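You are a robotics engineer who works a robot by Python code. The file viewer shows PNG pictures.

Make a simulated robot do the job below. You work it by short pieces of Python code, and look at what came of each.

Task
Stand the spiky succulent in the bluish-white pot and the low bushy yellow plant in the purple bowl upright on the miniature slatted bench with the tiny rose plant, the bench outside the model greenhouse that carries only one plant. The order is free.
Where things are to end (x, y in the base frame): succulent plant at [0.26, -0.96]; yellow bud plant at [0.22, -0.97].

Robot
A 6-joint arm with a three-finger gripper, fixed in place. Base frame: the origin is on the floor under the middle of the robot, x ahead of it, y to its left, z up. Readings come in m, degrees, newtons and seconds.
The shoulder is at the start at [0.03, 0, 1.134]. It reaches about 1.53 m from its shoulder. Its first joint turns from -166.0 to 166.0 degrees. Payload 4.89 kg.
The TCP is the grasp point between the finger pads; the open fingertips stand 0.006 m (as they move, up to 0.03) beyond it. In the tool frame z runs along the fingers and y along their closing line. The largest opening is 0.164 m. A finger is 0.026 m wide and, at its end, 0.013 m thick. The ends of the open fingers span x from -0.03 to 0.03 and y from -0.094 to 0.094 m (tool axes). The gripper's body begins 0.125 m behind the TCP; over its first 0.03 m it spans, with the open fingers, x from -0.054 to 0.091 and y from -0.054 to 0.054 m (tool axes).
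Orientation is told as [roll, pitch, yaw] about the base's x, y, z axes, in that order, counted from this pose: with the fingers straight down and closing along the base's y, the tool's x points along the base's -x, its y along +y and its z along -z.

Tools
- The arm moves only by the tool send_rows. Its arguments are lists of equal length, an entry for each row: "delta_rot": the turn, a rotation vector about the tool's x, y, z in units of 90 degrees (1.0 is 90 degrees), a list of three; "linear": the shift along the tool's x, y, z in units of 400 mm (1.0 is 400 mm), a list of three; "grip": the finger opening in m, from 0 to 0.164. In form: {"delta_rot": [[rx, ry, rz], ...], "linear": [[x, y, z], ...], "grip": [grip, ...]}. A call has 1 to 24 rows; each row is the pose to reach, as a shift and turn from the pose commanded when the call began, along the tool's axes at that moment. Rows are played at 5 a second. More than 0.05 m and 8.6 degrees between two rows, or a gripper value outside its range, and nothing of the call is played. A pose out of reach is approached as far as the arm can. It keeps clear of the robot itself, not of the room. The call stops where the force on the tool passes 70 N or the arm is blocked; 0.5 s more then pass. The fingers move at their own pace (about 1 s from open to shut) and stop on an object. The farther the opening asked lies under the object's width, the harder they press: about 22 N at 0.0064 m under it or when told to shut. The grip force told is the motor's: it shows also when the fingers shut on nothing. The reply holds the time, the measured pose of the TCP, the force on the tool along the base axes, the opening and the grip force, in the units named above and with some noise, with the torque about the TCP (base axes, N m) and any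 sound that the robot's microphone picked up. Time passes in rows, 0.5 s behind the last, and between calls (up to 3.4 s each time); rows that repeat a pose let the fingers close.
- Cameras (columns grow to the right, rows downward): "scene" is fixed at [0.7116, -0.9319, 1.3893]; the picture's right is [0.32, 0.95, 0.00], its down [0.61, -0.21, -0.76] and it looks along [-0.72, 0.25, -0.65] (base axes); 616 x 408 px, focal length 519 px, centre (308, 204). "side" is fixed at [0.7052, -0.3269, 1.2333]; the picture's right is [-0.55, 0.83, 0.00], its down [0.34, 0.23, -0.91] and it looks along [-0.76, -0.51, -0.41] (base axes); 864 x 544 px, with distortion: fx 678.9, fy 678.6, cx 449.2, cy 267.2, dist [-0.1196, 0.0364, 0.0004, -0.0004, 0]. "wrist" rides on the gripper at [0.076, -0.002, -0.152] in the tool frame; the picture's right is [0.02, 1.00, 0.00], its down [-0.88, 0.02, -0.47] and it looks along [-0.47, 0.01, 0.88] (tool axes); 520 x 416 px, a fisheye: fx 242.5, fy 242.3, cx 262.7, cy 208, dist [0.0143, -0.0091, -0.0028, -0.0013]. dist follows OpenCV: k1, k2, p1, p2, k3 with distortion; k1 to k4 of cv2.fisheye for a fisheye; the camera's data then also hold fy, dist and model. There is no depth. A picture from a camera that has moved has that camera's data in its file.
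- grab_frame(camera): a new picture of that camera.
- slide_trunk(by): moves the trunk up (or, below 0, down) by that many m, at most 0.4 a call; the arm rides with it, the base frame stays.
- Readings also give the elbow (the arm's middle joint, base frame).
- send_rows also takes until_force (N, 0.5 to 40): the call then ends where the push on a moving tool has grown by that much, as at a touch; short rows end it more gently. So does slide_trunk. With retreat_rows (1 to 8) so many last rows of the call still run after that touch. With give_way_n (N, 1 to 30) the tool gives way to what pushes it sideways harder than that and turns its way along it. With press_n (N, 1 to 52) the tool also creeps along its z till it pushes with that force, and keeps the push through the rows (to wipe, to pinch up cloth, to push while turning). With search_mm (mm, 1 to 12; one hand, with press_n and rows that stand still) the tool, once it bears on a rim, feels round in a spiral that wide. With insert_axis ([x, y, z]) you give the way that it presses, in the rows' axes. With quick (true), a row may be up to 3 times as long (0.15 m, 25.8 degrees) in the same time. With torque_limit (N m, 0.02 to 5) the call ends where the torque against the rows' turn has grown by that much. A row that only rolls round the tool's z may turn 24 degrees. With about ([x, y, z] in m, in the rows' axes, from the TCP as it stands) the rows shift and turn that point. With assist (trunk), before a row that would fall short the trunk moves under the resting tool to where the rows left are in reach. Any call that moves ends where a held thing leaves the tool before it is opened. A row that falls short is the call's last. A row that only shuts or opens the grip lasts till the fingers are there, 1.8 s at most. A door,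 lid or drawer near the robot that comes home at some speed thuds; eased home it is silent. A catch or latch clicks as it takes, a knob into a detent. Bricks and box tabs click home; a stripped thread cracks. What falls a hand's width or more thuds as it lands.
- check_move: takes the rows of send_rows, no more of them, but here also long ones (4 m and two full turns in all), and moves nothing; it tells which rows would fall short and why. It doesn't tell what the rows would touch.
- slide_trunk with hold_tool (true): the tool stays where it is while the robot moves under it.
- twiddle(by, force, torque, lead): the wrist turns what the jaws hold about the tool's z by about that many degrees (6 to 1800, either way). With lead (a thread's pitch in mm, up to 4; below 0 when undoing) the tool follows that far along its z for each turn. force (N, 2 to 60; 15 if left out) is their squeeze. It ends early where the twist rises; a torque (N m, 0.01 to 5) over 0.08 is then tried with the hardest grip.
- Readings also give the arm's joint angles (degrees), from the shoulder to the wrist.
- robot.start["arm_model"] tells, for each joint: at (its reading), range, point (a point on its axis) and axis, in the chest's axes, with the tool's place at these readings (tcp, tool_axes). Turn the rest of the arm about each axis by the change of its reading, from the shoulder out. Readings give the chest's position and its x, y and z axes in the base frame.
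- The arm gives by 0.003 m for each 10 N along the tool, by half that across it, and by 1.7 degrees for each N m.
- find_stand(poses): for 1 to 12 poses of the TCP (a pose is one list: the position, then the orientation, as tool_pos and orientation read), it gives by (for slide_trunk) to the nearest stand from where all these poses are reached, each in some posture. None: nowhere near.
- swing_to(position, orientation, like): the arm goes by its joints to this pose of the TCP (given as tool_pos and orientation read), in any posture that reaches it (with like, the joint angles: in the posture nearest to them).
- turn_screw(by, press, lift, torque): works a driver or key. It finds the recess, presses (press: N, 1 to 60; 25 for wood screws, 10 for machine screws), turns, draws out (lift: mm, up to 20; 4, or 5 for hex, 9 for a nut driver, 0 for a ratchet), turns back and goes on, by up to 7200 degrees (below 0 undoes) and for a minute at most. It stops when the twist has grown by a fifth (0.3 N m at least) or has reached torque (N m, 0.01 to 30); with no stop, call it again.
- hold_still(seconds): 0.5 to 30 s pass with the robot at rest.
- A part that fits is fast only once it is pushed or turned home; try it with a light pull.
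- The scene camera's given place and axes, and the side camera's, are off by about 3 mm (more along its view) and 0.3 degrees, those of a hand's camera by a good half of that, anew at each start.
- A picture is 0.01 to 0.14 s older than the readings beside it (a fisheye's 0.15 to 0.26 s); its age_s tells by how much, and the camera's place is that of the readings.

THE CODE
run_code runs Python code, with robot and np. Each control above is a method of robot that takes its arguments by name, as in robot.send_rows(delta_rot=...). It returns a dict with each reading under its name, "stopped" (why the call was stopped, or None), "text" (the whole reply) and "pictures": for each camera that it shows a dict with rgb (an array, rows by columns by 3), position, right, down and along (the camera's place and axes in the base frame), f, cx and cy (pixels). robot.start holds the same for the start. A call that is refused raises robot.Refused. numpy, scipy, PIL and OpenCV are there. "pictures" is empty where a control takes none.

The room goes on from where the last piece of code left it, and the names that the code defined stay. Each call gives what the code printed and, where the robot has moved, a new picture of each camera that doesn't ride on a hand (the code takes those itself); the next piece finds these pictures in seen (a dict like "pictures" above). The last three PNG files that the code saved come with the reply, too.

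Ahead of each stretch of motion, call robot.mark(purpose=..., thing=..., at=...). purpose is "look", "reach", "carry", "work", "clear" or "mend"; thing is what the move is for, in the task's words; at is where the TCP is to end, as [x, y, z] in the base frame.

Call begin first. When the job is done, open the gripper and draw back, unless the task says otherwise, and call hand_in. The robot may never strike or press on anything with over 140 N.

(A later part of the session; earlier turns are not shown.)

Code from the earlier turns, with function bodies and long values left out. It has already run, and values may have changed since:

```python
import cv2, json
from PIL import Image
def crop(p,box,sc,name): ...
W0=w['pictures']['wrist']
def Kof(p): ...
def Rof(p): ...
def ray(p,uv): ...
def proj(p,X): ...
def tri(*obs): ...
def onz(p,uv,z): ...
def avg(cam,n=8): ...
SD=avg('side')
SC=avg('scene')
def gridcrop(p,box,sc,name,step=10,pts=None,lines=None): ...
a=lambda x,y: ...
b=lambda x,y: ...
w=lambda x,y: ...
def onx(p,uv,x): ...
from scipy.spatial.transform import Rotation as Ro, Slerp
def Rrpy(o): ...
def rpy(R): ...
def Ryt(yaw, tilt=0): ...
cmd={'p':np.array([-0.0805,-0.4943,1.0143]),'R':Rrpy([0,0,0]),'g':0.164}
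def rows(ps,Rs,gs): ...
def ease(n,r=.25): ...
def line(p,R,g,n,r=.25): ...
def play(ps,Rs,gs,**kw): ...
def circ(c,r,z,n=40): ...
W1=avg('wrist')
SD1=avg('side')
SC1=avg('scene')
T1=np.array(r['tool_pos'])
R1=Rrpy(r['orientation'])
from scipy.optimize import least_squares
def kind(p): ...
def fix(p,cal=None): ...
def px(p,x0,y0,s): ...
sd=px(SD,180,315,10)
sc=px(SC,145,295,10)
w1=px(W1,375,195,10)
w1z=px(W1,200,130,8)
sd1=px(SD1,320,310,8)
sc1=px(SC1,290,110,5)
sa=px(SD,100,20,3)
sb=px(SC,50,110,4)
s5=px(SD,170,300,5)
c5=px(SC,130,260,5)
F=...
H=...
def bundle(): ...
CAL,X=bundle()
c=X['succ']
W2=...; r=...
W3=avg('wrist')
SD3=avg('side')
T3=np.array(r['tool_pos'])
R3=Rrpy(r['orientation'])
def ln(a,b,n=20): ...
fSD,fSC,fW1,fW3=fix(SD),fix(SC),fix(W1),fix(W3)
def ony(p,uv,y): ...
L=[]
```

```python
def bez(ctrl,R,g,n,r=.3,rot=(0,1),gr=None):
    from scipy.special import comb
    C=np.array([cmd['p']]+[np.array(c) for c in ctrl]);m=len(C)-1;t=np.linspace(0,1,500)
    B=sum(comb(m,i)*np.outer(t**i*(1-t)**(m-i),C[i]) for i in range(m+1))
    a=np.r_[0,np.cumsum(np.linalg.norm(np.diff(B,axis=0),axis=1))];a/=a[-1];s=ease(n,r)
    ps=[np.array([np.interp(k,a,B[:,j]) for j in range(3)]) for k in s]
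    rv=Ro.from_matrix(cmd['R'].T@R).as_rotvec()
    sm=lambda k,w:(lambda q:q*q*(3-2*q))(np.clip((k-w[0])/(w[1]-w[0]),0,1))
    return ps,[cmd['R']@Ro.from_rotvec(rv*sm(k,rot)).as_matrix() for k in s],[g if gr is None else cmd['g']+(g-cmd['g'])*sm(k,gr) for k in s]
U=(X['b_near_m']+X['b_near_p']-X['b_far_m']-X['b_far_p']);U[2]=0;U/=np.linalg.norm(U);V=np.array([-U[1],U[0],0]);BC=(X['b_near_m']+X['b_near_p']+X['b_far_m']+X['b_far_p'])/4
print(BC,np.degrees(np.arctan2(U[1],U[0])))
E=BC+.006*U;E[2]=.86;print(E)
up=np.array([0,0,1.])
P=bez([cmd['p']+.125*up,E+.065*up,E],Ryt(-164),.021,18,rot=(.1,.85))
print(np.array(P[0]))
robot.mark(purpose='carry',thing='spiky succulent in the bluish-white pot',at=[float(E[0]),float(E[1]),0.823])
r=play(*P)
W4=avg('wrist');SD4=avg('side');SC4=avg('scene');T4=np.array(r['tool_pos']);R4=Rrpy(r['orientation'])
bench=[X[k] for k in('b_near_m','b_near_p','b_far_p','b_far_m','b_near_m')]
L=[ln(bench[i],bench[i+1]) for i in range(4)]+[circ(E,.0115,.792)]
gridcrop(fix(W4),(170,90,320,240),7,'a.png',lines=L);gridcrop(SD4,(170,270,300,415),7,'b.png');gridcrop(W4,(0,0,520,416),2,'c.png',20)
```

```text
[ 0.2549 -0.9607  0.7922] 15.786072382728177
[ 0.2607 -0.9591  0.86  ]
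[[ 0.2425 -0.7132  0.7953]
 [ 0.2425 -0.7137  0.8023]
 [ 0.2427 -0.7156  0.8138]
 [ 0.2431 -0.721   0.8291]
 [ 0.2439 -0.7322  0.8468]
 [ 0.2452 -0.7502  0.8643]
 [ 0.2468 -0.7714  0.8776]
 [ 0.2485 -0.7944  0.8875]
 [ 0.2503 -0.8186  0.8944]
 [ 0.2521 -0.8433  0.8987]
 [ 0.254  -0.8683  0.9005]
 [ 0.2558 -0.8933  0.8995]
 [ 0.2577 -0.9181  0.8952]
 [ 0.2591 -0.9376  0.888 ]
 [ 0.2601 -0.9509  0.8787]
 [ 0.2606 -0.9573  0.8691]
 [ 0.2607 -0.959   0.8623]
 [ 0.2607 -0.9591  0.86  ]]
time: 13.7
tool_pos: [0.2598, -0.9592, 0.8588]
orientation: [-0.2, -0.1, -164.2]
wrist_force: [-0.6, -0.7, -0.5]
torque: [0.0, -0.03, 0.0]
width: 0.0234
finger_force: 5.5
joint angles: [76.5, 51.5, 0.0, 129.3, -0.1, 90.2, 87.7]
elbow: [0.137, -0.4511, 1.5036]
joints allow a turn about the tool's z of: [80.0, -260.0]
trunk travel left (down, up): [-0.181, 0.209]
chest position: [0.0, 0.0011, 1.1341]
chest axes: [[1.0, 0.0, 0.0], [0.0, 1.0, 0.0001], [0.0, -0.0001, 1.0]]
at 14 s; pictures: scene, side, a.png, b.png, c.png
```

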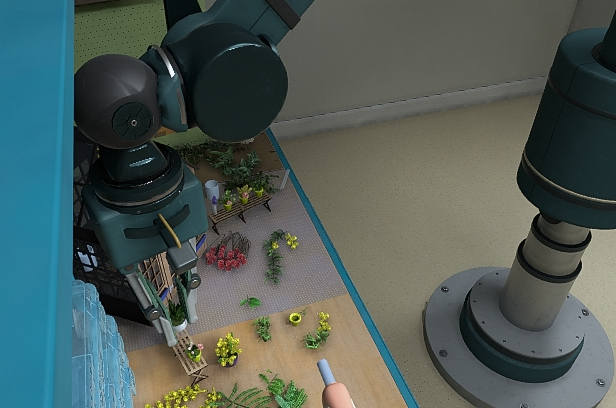

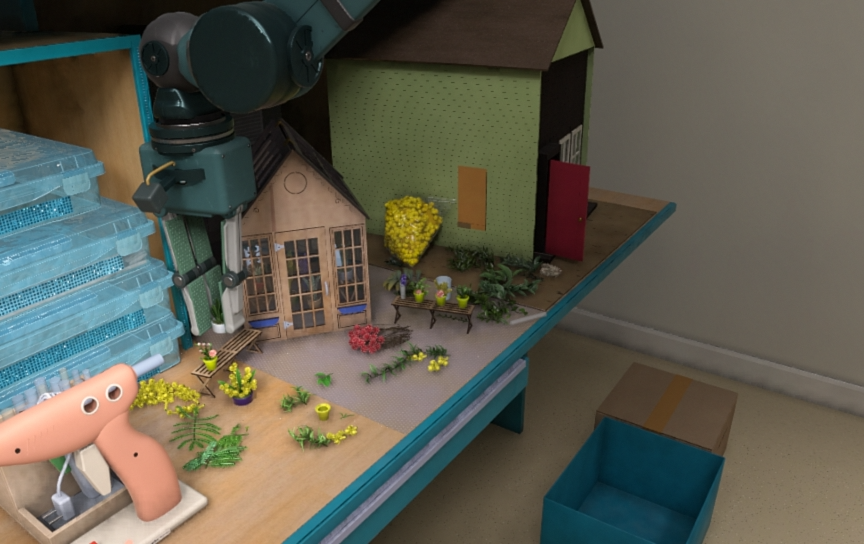

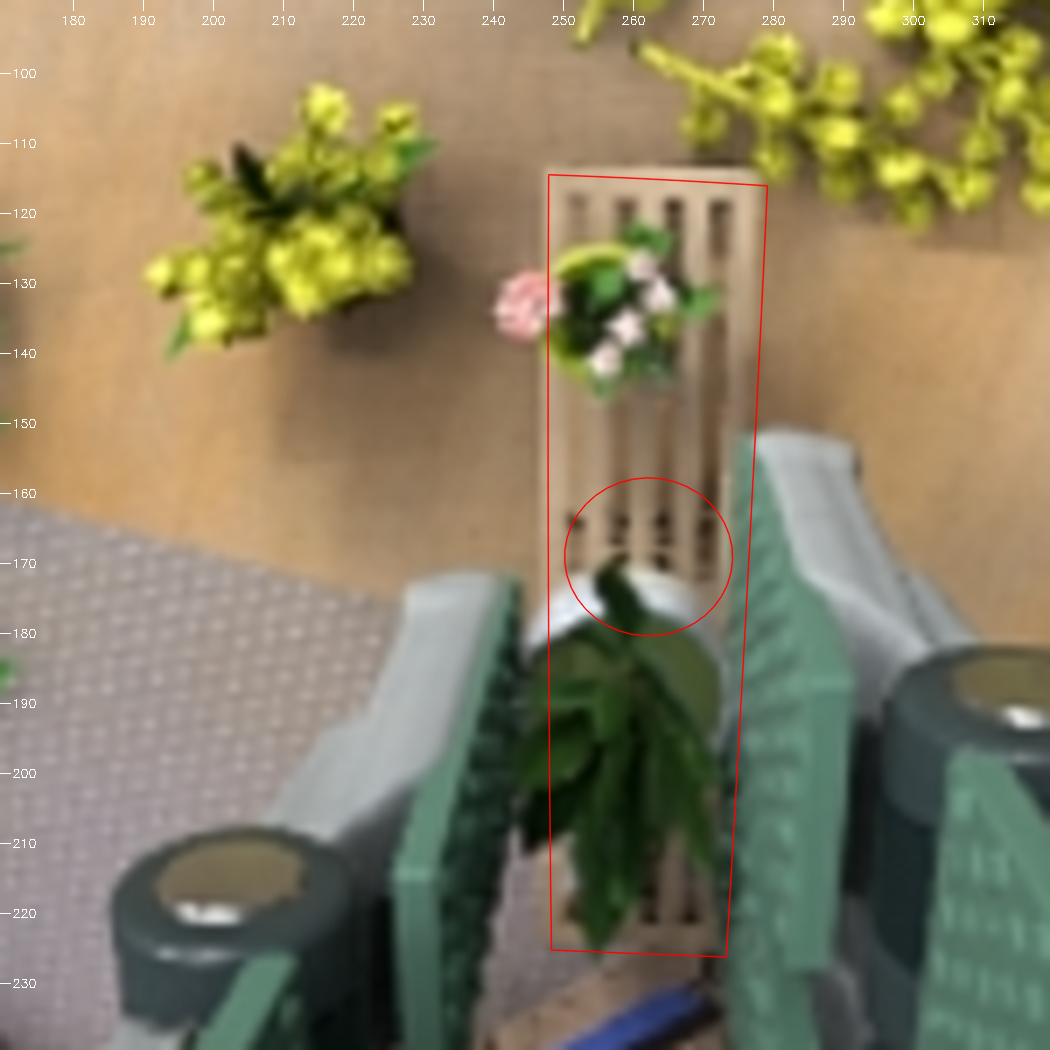

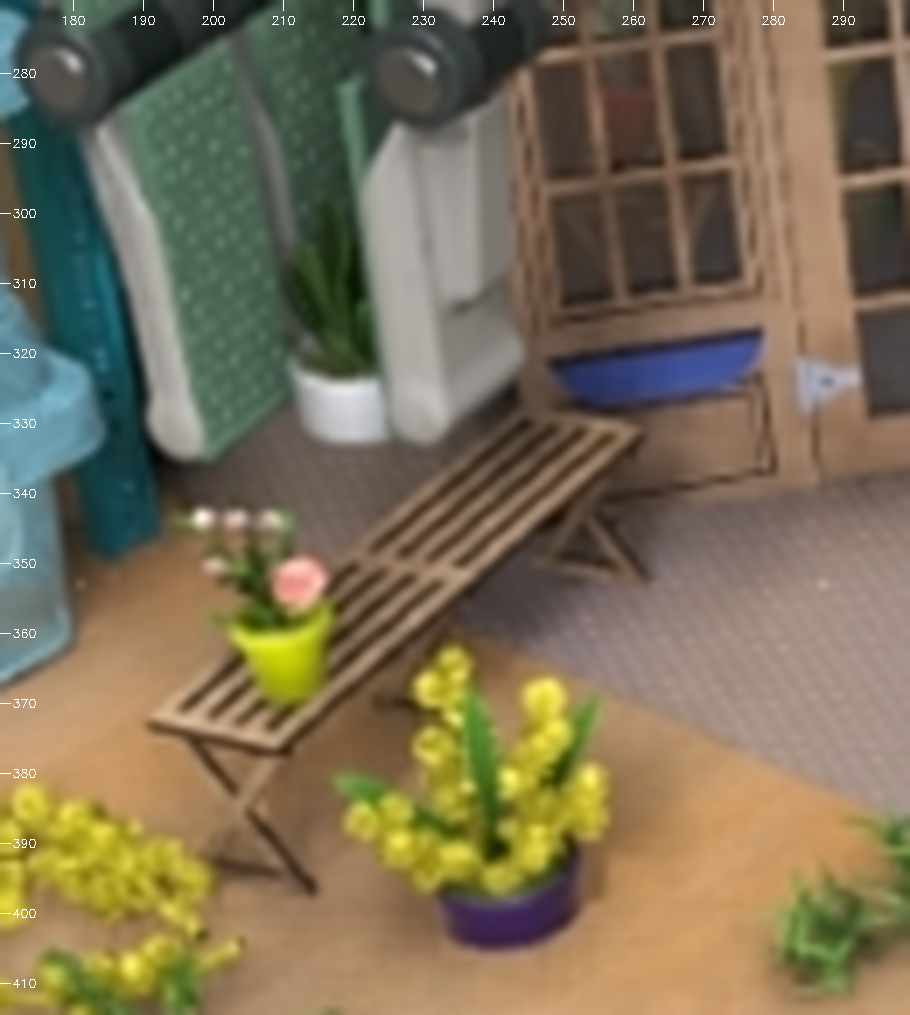

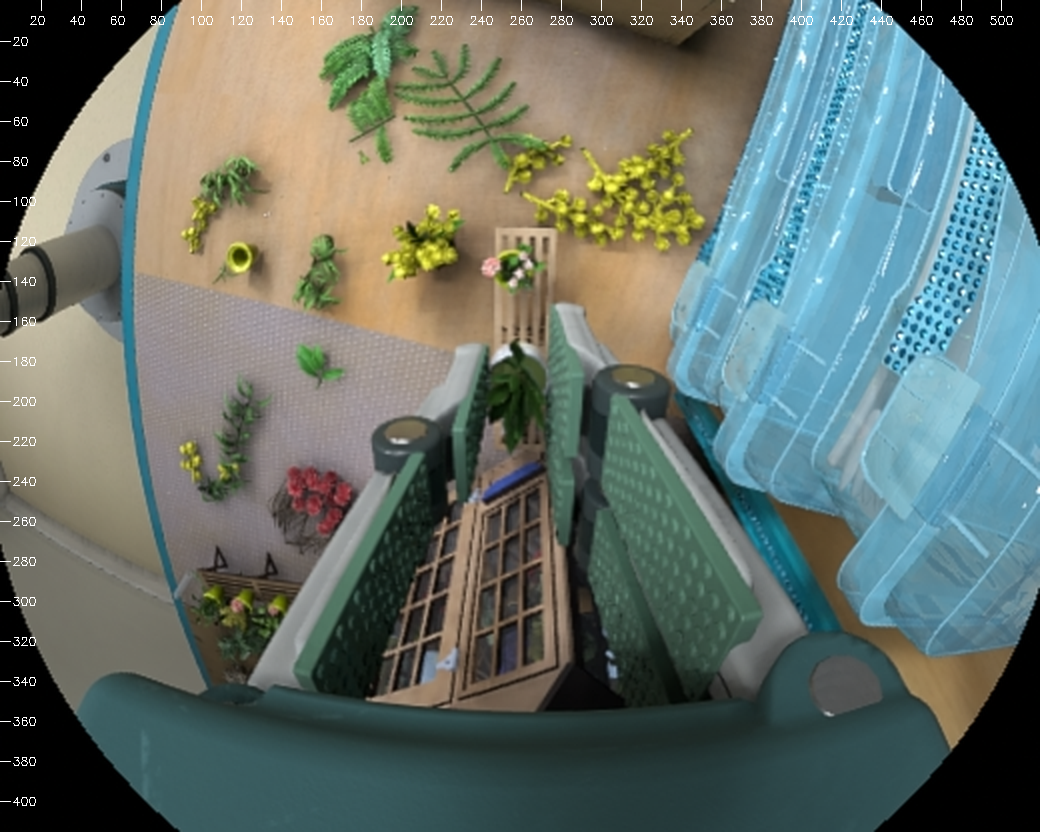

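```python
w4=px(W4,170,90,7)
F['b_near_m'].append(w4(758,172));F['b_near_p'].append(w4(539,164));F['rose'].append(w4(526,305));F['ypot'].append((W4,(119.6,128)));F['bud1'].append(w4(643,266))
F['succ'].append((W2,(259.0,190.0)))
sd4=px(SD4,170,270,7)
H+=[(T4,R4,(.03,.0117),-.0007,[sd4(205,462),w4(738,433)]),(T4,R4,(.013,-.0117),-.0007,[w4(520,577)])]
CAL,X=bundle()
U=(X['b_near_m']+X['b_near_p']-X['b_far_m']-X['b_far_p']);U[2]=0;U/=np.linalg.norm(U);V=np.array([-U[1],U[0],0]);BC=(X['b_near_m']+X['b_near_p']+X['b_far_m']+X['b_far_p'])/4
print(BC,np.degrees(np.arctan2(U[1],U[0])))
print('pot in hand',R3.T@(onz(fix(W3),(258.7,190),.772)-T3))
YC=np.array([.288,-.901,.785])
views=[fix(p) for p in (SD,SC,W1,W3,W4)]
def panel(views,C,h=.033,S=480,**kw):
    out=[]
    for p in views:
        c=proj(p,C)[0];n=int(np.ceil(h*p['f']/np.linalg.norm(C-p['position'])));x,y=np.round(c).astype(int)
        im=gridcrop(p,(x-n,y-n,x+n,y+n),12,None,**kw);out.append(cv2.resize(im,(S,S),interpolation=cv2.INTER_AREA));print((x-n,y-n),S/(2*n))
    while len(out)%3: out.append(np.zeros_like(out[0]))
    return np.vstack([np.hstack(out[i:i+3]) for i in range(0,len(out),3)])
Image.fromarray(panel(views,YC,lines=[circ(YC,.0115,.76),circ(YC,.0127,.772)])).save('a.png')
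```

```text
rms 1.0001533101844597 tip z 0.028085593869401182
[[-0.0003  0.0008  0.002   0.0005 -0.0009 -0.0008]
 [ 0.0007 -0.0007  0.0028  0.0003 -0.0009  0.0017]
 [ 0.0021 -0.0005 -0.0005  0.0004 -0.0013  0.0041]]
b_near_m [ 0.3152 -0.9571  0.7932]
b_near_p [ 0.3083 -0.9302  0.794 ]
b_far_p [ 0.1971 -0.9624  0.7929]
b_far_m [ 0.2042 -0.9882  0.7933]
b_mid [ 0.2565 -0.959   0.7935]
rose [ 0.2955 -0.9346  0.8185]
succ [ 0.2425 -0.7135  0.7728]
apex [ 0.1355 -0.9383  1.0259]
circle [ 0.1314 -0.9421  0.9829]
hu [ 0.1547 -0.9591  0.8992]
hl [ 0.1542 -0.9597  0.7842]
eave [ 0.2043 -0.9931  0.9227]
eavefar [ 0.0623 -0.8823  0.9253]
ypot [ 0.2592 -0.7966  0.7754]
bud1 [ 0.3053 -0.9452  0.8313]
foot [ 0.3044 -0.9334  0.7608]
[ 0.2562 -0.9595  0.7933] 15.89120258484135
pot in hand [-0.0004 -0.0008  0.019 ]
(np.int64(213), np.int64(356)) 8.88888888888889
(np.int64(203), np.int64(325)) 10.0
(np.int64(378), np.int64(201)) 9.23076923076923
(np.int64(401), np.int64(230)) 8.275862068965518
(np.int64(177), np.int64(89)) 6.857142857142857
at 14 s; pictures: a.png
```

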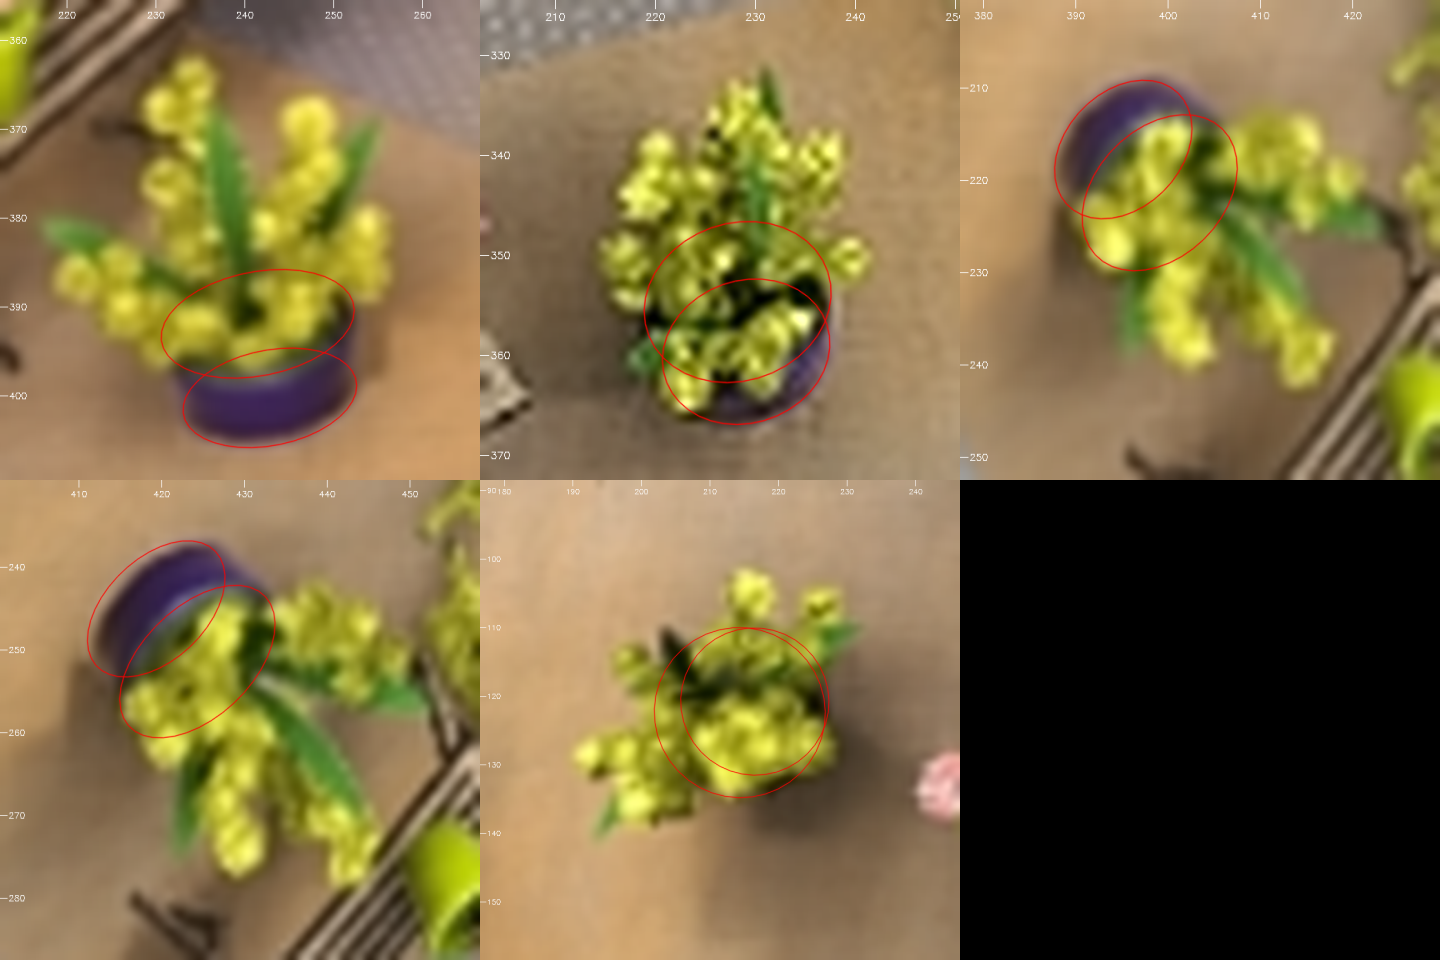

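```python
def score(p):
    im=p['rgb'].astype(np.float32);R_,G_,B_=im[...,0],im[...,1],im[...,2];s=im.sum(2)+15
    return ((G_-B_)-1.2*(R_-G_))/s
from scipy.ndimage import map_coordinates
g=np.mgrid[-.035:.035:.0007,-.035:.035:.0007,.772:.825:.0007].reshape(3,-1).T+np.array([YC[0],YC[1],0])
ok=np.ones(len(g),bool);mv=[]
for p in views:
    s=score(p);dark=p['rgb'].astype(float).sum(2)<90;s=np.where(dark,.3,s)
    q=proj(p,g[ok]);v=map_coordinates(s,[q[:,1],q[:,0]],order=1);ok[np.where(ok)[0][v<.13]]=False
    pp=dict(p);pp['rgb']=np.dstack([np.clip(s*700,0,255).astype(np.uint8)]*3);mv.append(pp)
HY=g[ok];print(len(HY),HY.min(0),HY.max(0))
Image.fromarray(panel(mv,YC)).save('a.png')
YB=np.array([.2885,-.9015,.76])
im=np.zeros((700,700,3),np.uint8)
for x in HY[np.argsort(HY[:,2])]:
    c=cv2.applyColorMap(np.uint8([[np.clip((x[2]-.772)/.045*255,0,255)]]),cv2.COLORMAP_JET)[0,0][::-1]
    cv2.circle(im,(int(350+(x[0]-YB[0])*1e4),int(350-(x[1]-YB[1])*1e4)),5,c.tolist(),-1)
cv2.circle(im,(350,350),120,(255,255,255),1);Image.fromarray(im).save('b.png')
for a_ in range(0,180,8):
    d=np.array([np.cos(np.radians(a_)),np.sin(np.radians(a_)),0]);t=np.array([-d[1],d[0],0]);k=(HY-YB)@d
    i,j=k.argmin(),k.argmax()
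    print(a_,'w %.1f'%(1e3*(k.max()-k.min())),'min %.1f (t %.1f z %.1f) max %.1f (t %.1f z %.1f)'%tuple(1e3*np.array([k[i],(HY[i]-YB)@t,HY[i,2]-.76,k[j],(HY[j]-YB)@t,HY[j,2]-.76])))
fW3=fix(W3);fSC=fix(SC);fW1=fix(W1)
for n,a_,b_,c_ in [('low leaf',(355.5,295.8),(256.3,169.5),(257,146)),('left leaf',(332.8,280.8),(271,213),(267.5,178.5))]:
    x,e=tri((fSC,a_),(fix(W2),b_),(fW1,c_));print(n,R3.T@(x-T3),e)
for n,a_,b_ in [('rose leaf near',w4(603,395),sc(458,460))]:
    x,e=tri((fix(a_[0]),a_[1]),(fix(b_[0]),b_[1]));print(n,x,(x-BC)@U,(x-BC)@V,e)
```

```text
54246 [ 0.2726 -0.9178  0.772 ] [ 0.3104 -0.8828  0.8245]
(np.int64(213), np.int64(356)) 8.88888888888889
(np.int64(203), np.int64(325)) 10.0
(np.int64(378), np.int64(201)) 9.23076923076923
(np.int64(401), np.int64(230)) 8.275862068965518
(np.int64(177), np.int64(89)) 6.857142857142857
0 w 37.8 min -15.9 (t 10.3 z 37.2) max 21.9 (t -9.3 z 26.7)
8 w 36.1 min -14.3 (t 12.4 z 37.2) max 21.8 (t -2.6 z 35.1)
16 w 34.0 min -12.8 (t 2.7 z 12.0) max 21.2 (t -5.6 z 35.1)
24 w 33.0 min -12.8 (t 0.1 z 12.0) max 20.2 (t -8.5 z 35.1)
32 w 31.8 min -12.6 (t 1.9 z 12.0) max 19.1 (t -8.1 z 26.7)
40 w 30.9 min -13.1 (t -3.9 z 12.0) max 17.8 (t -10.6 z 26.7)
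48 w 30.5 min -13.7 (t -6.0 z 12.0) max 16.8 (t 8.3 z 20.4)
56 w 32.2 min -14.4 (t -4.0 z 12.0) max 17.8 (t 5.8 z 20.4)
64 w 33.3 min -14.9 (t -6.7 z 28.1) max 18.4 (t 3.3 z 20.4)
72 w 34.4 min -15.7 (t -4.6 z 28.1) max 18.7 (t 0.7 z 20.4)
80 w 34.8 min -16.1 (t -2.3 z 28.1) max 18.6 (t -1.9 z 20.4)
88 w 34.7 min -16.3 (t -0.1 z 28.1) max 18.4 (t 8.8 z 26.0)
96 w 36.3 min -16.7 (t -16.7 z 31.6) max 19.6 (t 7.6 z 27.4)
104 w 39.4 min -18.9 (t -14.2 z 31.6) max 20.5 (t 4.8 z 27.4)
112 w 41.6 min -20.7 (t -11.5 z 31.6) max 20.9 (t 1.9 z 27.4)
120 w 43.1 min -22.1 (t -8.5 z 31.6) max 21.0 (t -1.0 z 27.4)
128 w 43.7 min -23.1 (t -5.3 z 31.6) max 20.6 (t -3.9 z 27.4)
136 w 43.5 min -23.6 (t -3.1 z 32.3) max 19.9 (t -4.8 z 27.4)
144 w 43.1 min -23.8 (t 0.3 z 32.3) max 19.3 (t 0.4 z 37.9)
152 w 43.0 min -23.8 (t 1.1 z 33.7) max 19.2 (t -2.2 z 37.9)
160 w 42.5 min -23.8 (t 1.2 z 26.7) max 18.7 (t -4.9 z 37.9)
168 w 41.2 min -23.4 (t 4.5 z 26.7) max 17.8 (t -7.5 z 37.9)
176 w 39.1 min -22.5 (t 7.7 z 26.7) max 16.6 (t -9.9 z 37.9)
low leaf [ 0.0212 -0.0023  0.0063] [np.float64(0.7), np.float64(0.4), np.float64(0.9)]
left leaf [-0.0082  0.0083 -0.0099] [np.float64(6.6), np.float64(3.2), np.float64(3.4)]
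rose leaf near [ 0.2894 -0.9453  0.8265] 0.035811624684543145 0.004550602559800922 [np.float64(0.2), np.float64(0.2)]
at 14 s; pictures: a.png, b.png
```

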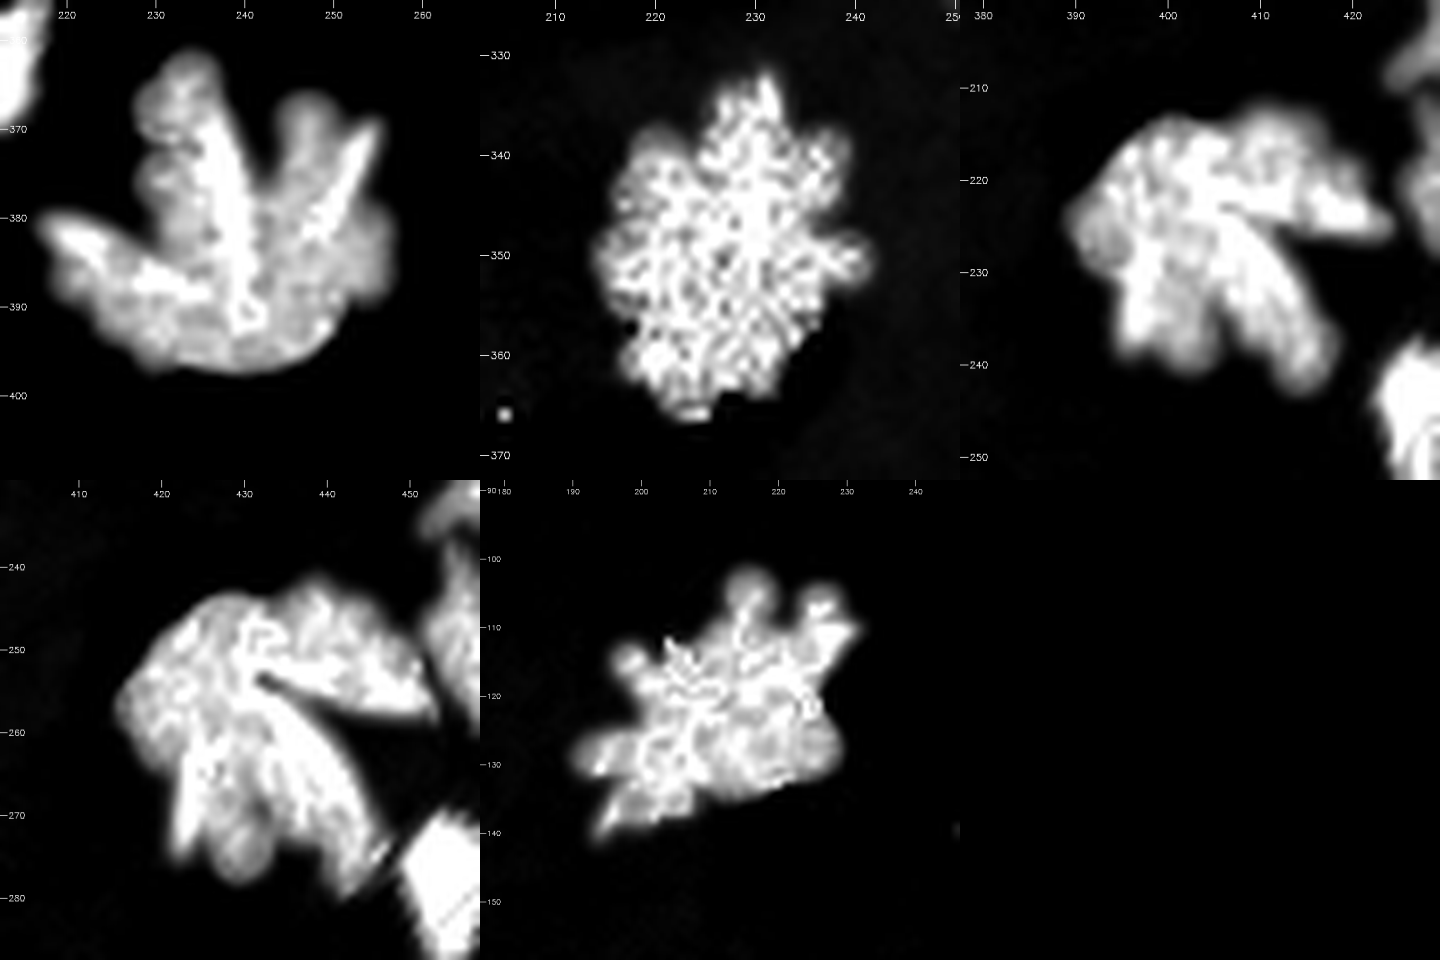

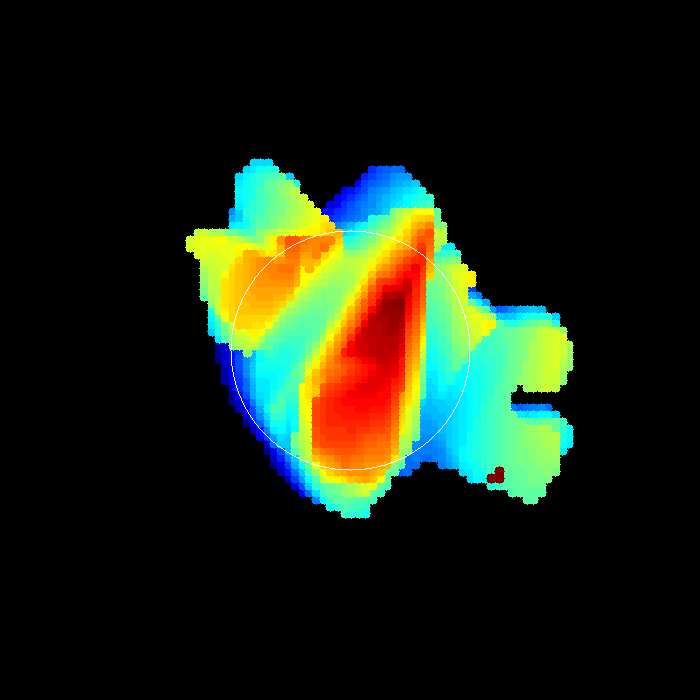

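```python
E=BC+.006*U;print(E)
cmd['p']=T4.copy()
zs=[.856,.851,.846,.841,.836,.8315,.828,.826,.825,.824,.8233,.8226,.822,.8214,.8208]
ps=[np.r_[T4[:2]+(E[:2]-T4[:2])*min(1,(i+1)/3),z] for i,z in enumerate(zs)]
r=play(ps,[cmd['R']]*len(ps),[.021]*len(ps),until_force=2)
W5=avg('wrist');SD5=avg('side');SC5=avg('scene');T5=np.array(r['tool_pos']);R5=Rrpy(r['orientation'])
gridcrop(W5,(170,90,320,250),6,'a.png');gridcrop(SD5,(170,290,290,415),8,'b.png');gridcrop(SC5,(135,290,245,395),8,'c.png')
```

```text
[ 0.262  -0.9578  0.7933]
time: 16.5
tool_pos: [0.2626, -0.9579, 0.8252]
orientation: [-0.2, -0.1, -164.2]
wrist_force: [0.2, 0.0, 0.0]
torque: [-0.01, 0.0, 0.01]
width: 0.0234
finger_force: 6.1
joint angles: [76.3, 53.7, 0.0, 131.6, -0.1, 90.2, 87.9]
elbow: [0.1431, -0.4634, 1.486]
joints allow a turn about the tool's z of: [80.0, -260.0]
trunk travel left (down, up): [-0.181, 0.209]
chest position: [0.0, 0.0012, 1.1341]
chest axes: [[1.0, 0.0, 0.0], [0.0, 1.0, 0.0], [0.0, 0.0, 1.0]]
stopped in row 12: the force on the tool changed by as much as was asked; the commanded pose now lies on the row's line, as far along as the tool got
at 16 s; pictures: scene, side, a.png, b.png, c.png
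```

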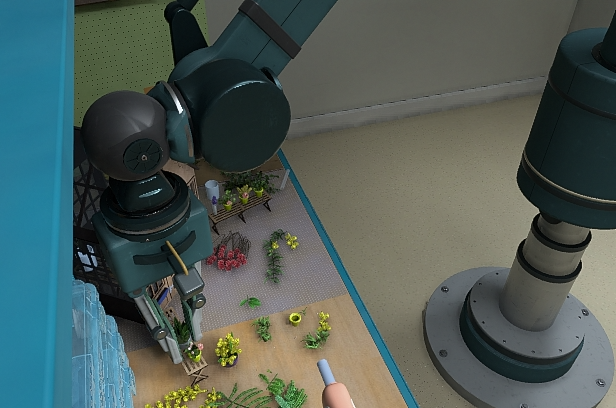

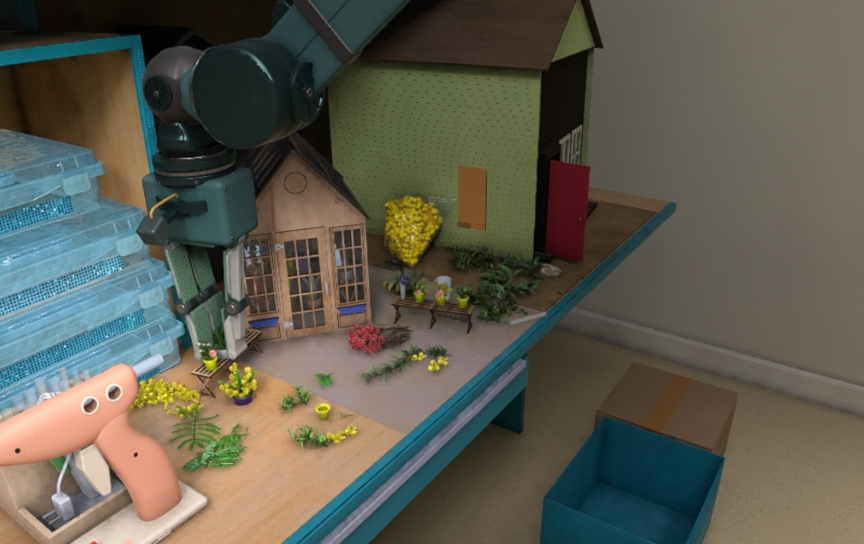

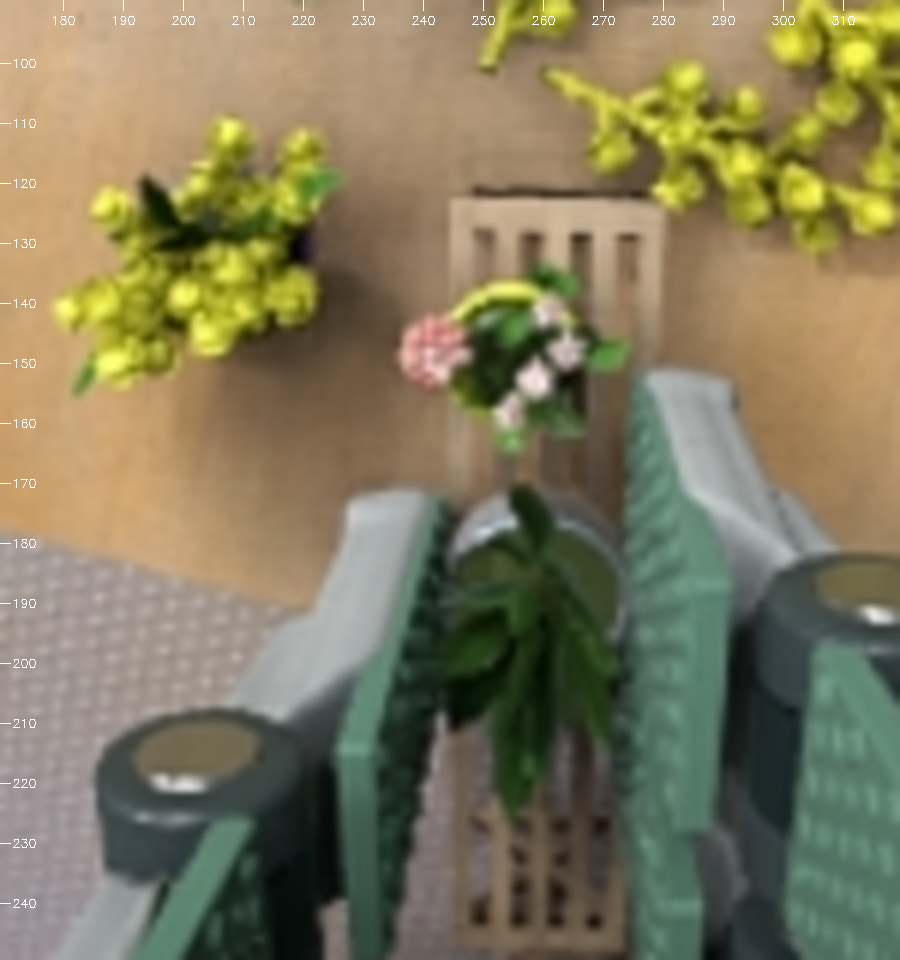

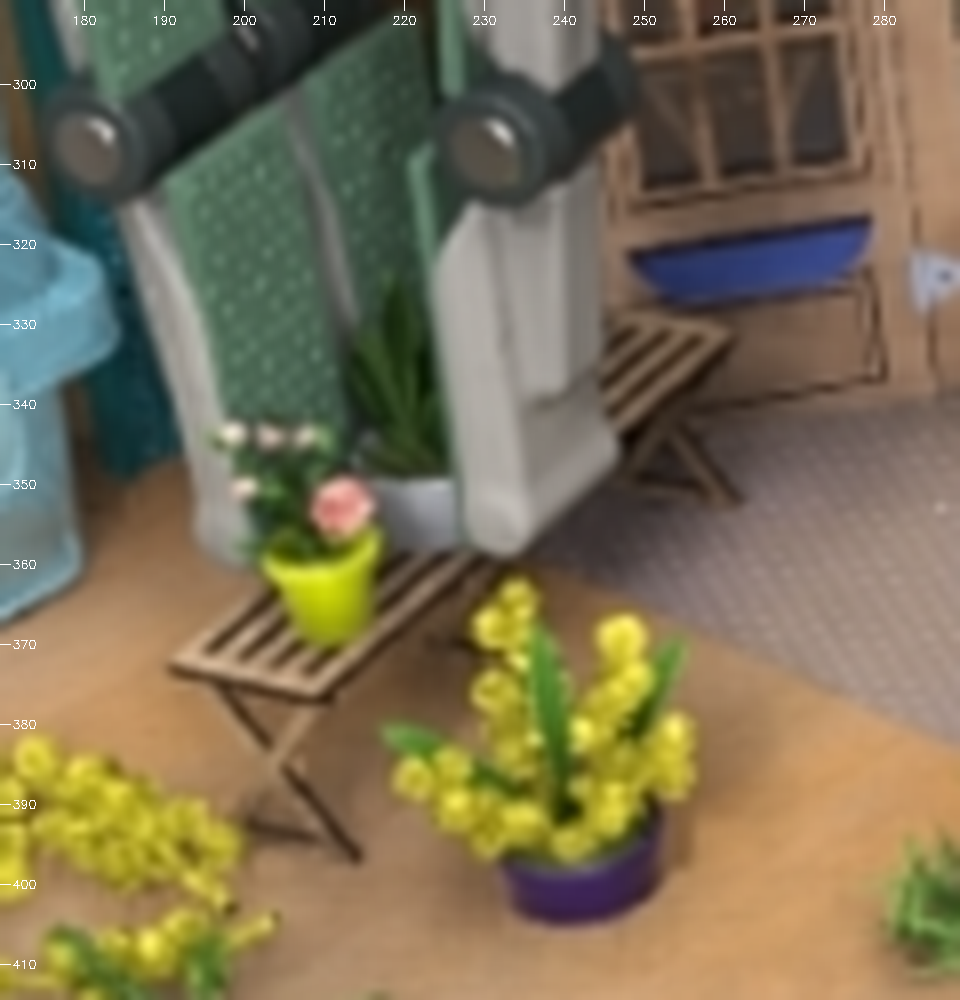

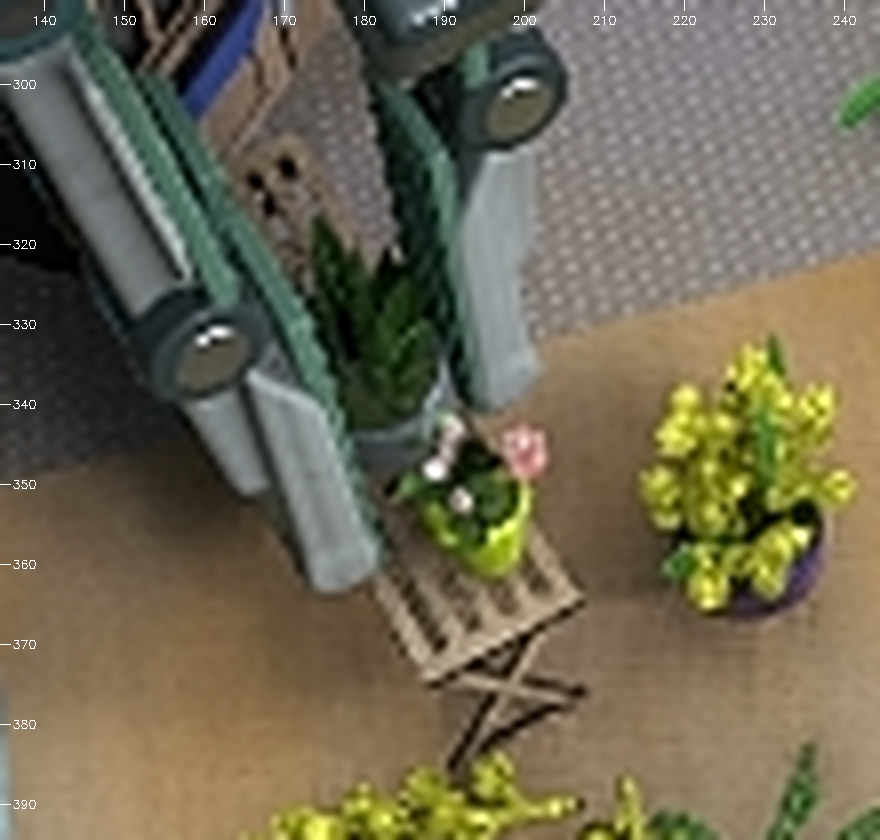

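```python
w5=px(W5,170,90,6)
F['b_near_m'].append(w5(665,203));F['b_near_p'].append(w5(450,197));F['rose'].append(w5(434,350));F['bud1'].append(w5(549,313));F['b_far_p'].append(w5(454,947))
CAL,X=bundle()
U=(X['b_near_m']+X['b_near_p']-X['b_far_m']-X['b_far_p']);U[2]=0;U/=np.linalg.norm(U);V=np.array([-U[1],U[0],0]);BC=(X['b_near_m']+X['b_near_p']+X['b_far_m']+X['b_far_p'])/4
print(BC,np.degrees(np.arctan2(U[1],U[0])),'succ uv',(T5-BC)@U,(T5-BC)@V)
views=[fix(p) for p in (SD5,SC5,W1,W3,W4,W5)]
buds={'A':(232,138),'B':(304,148),'1':(340,180),'C':(111,205),'2':(146,175),'D':(72,311),'E':(118,362),'3':(75,394),'F':(210,333),'G':(295,296),'H':(155,357),'I':(105,300),'J':(235,272)}
# walk along each ray and show candidates in the other views
out=[]
cols=[(255,0,0),(0,0,255),(255,255,255),(255,0,255),(0,255,255),(0,0,0),(255,128,0)]
for p in views:
    c=proj(p,YC)[0];n=int(np.ceil(.03*p['f']/np.linalg.norm(YC-p['position'])));x,y=np.round(c).astype(int)
    im=gridcrop(p,(x-n,y-n,x+n,y+n),14,None,step=5)
    for i,(k,uv) in enumerate(buds.items()):
        pts=np.array([onz(views[-1],w5(*uv)[1],z) for z in np.arange(.78,.8101,.01)])
        q=((proj(p,pts)-[x-n,y-n]+.5)*14).astype(int)
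        cv2.polylines(im,[q.astype(np.int32)],False,cols[i%7],1,cv2.LINE_AA)
        for t in q: cv2.circle(im,tuple(int(v) for v in t),2,cols[i%7],-1)
        cv2.putText(im,k,tuple(int(v) for v in q[-1]),0,.7,cols[i%7],2)
    out.append(cv2.resize(im,(680,680),interpolation=cv2.INTER_AREA))
for i,nm in enumerate('abc'): Image.fromarray(np.hstack(out[2*i:2*i+2])).save(nm+'.png')
```

```text
rms 1.0030206217001238 tip z 0.028036936599501336
[[-0.0004  0.0009  0.0016  0.0003 -0.0014 -0.0014]
 [ 0.0005 -0.0009  0.0021  0.0002 -0.001   0.0009]
 [ 0.0021 -0.0006 -0.0005  0.001  -0.0015  0.0024]]
b_near_m [ 0.3148 -0.9574  0.7932]
b_near_p [ 0.3077 -0.9309  0.7937]
b_far_p [ 0.1964 -0.9628  0.7928]
b_far_m [ 0.2036 -0.9887  0.7932]
b_mid [ 0.2561 -0.9595  0.7935]
rose [ 0.295  -0.9351  0.8184]
succ [ 0.2423 -0.7135  0.7727]
apex [ 0.1349 -0.9385  1.0261]
circle [ 0.1308 -0.9424  0.9831]
hu [ 0.1541 -0.9594  0.8992]
hl [ 0.1537 -0.9601  0.7841]
eave [ 0.2038 -0.9935  0.9227]
eavefar [ 0.0617 -0.8825  0.9254]
ypot [ 0.2591 -0.7967  0.7754]
bud1 [ 0.305  -0.9455  0.8314]
foot [ 0.3041 -0.9338  0.7607]
[ 0.2557 -0.96    0.7932] 15.856945407877106 succ uv 0.007240616874733873 7.847619956108891e-05
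at 16 s; pictures: a.png, b.png, c.png
```

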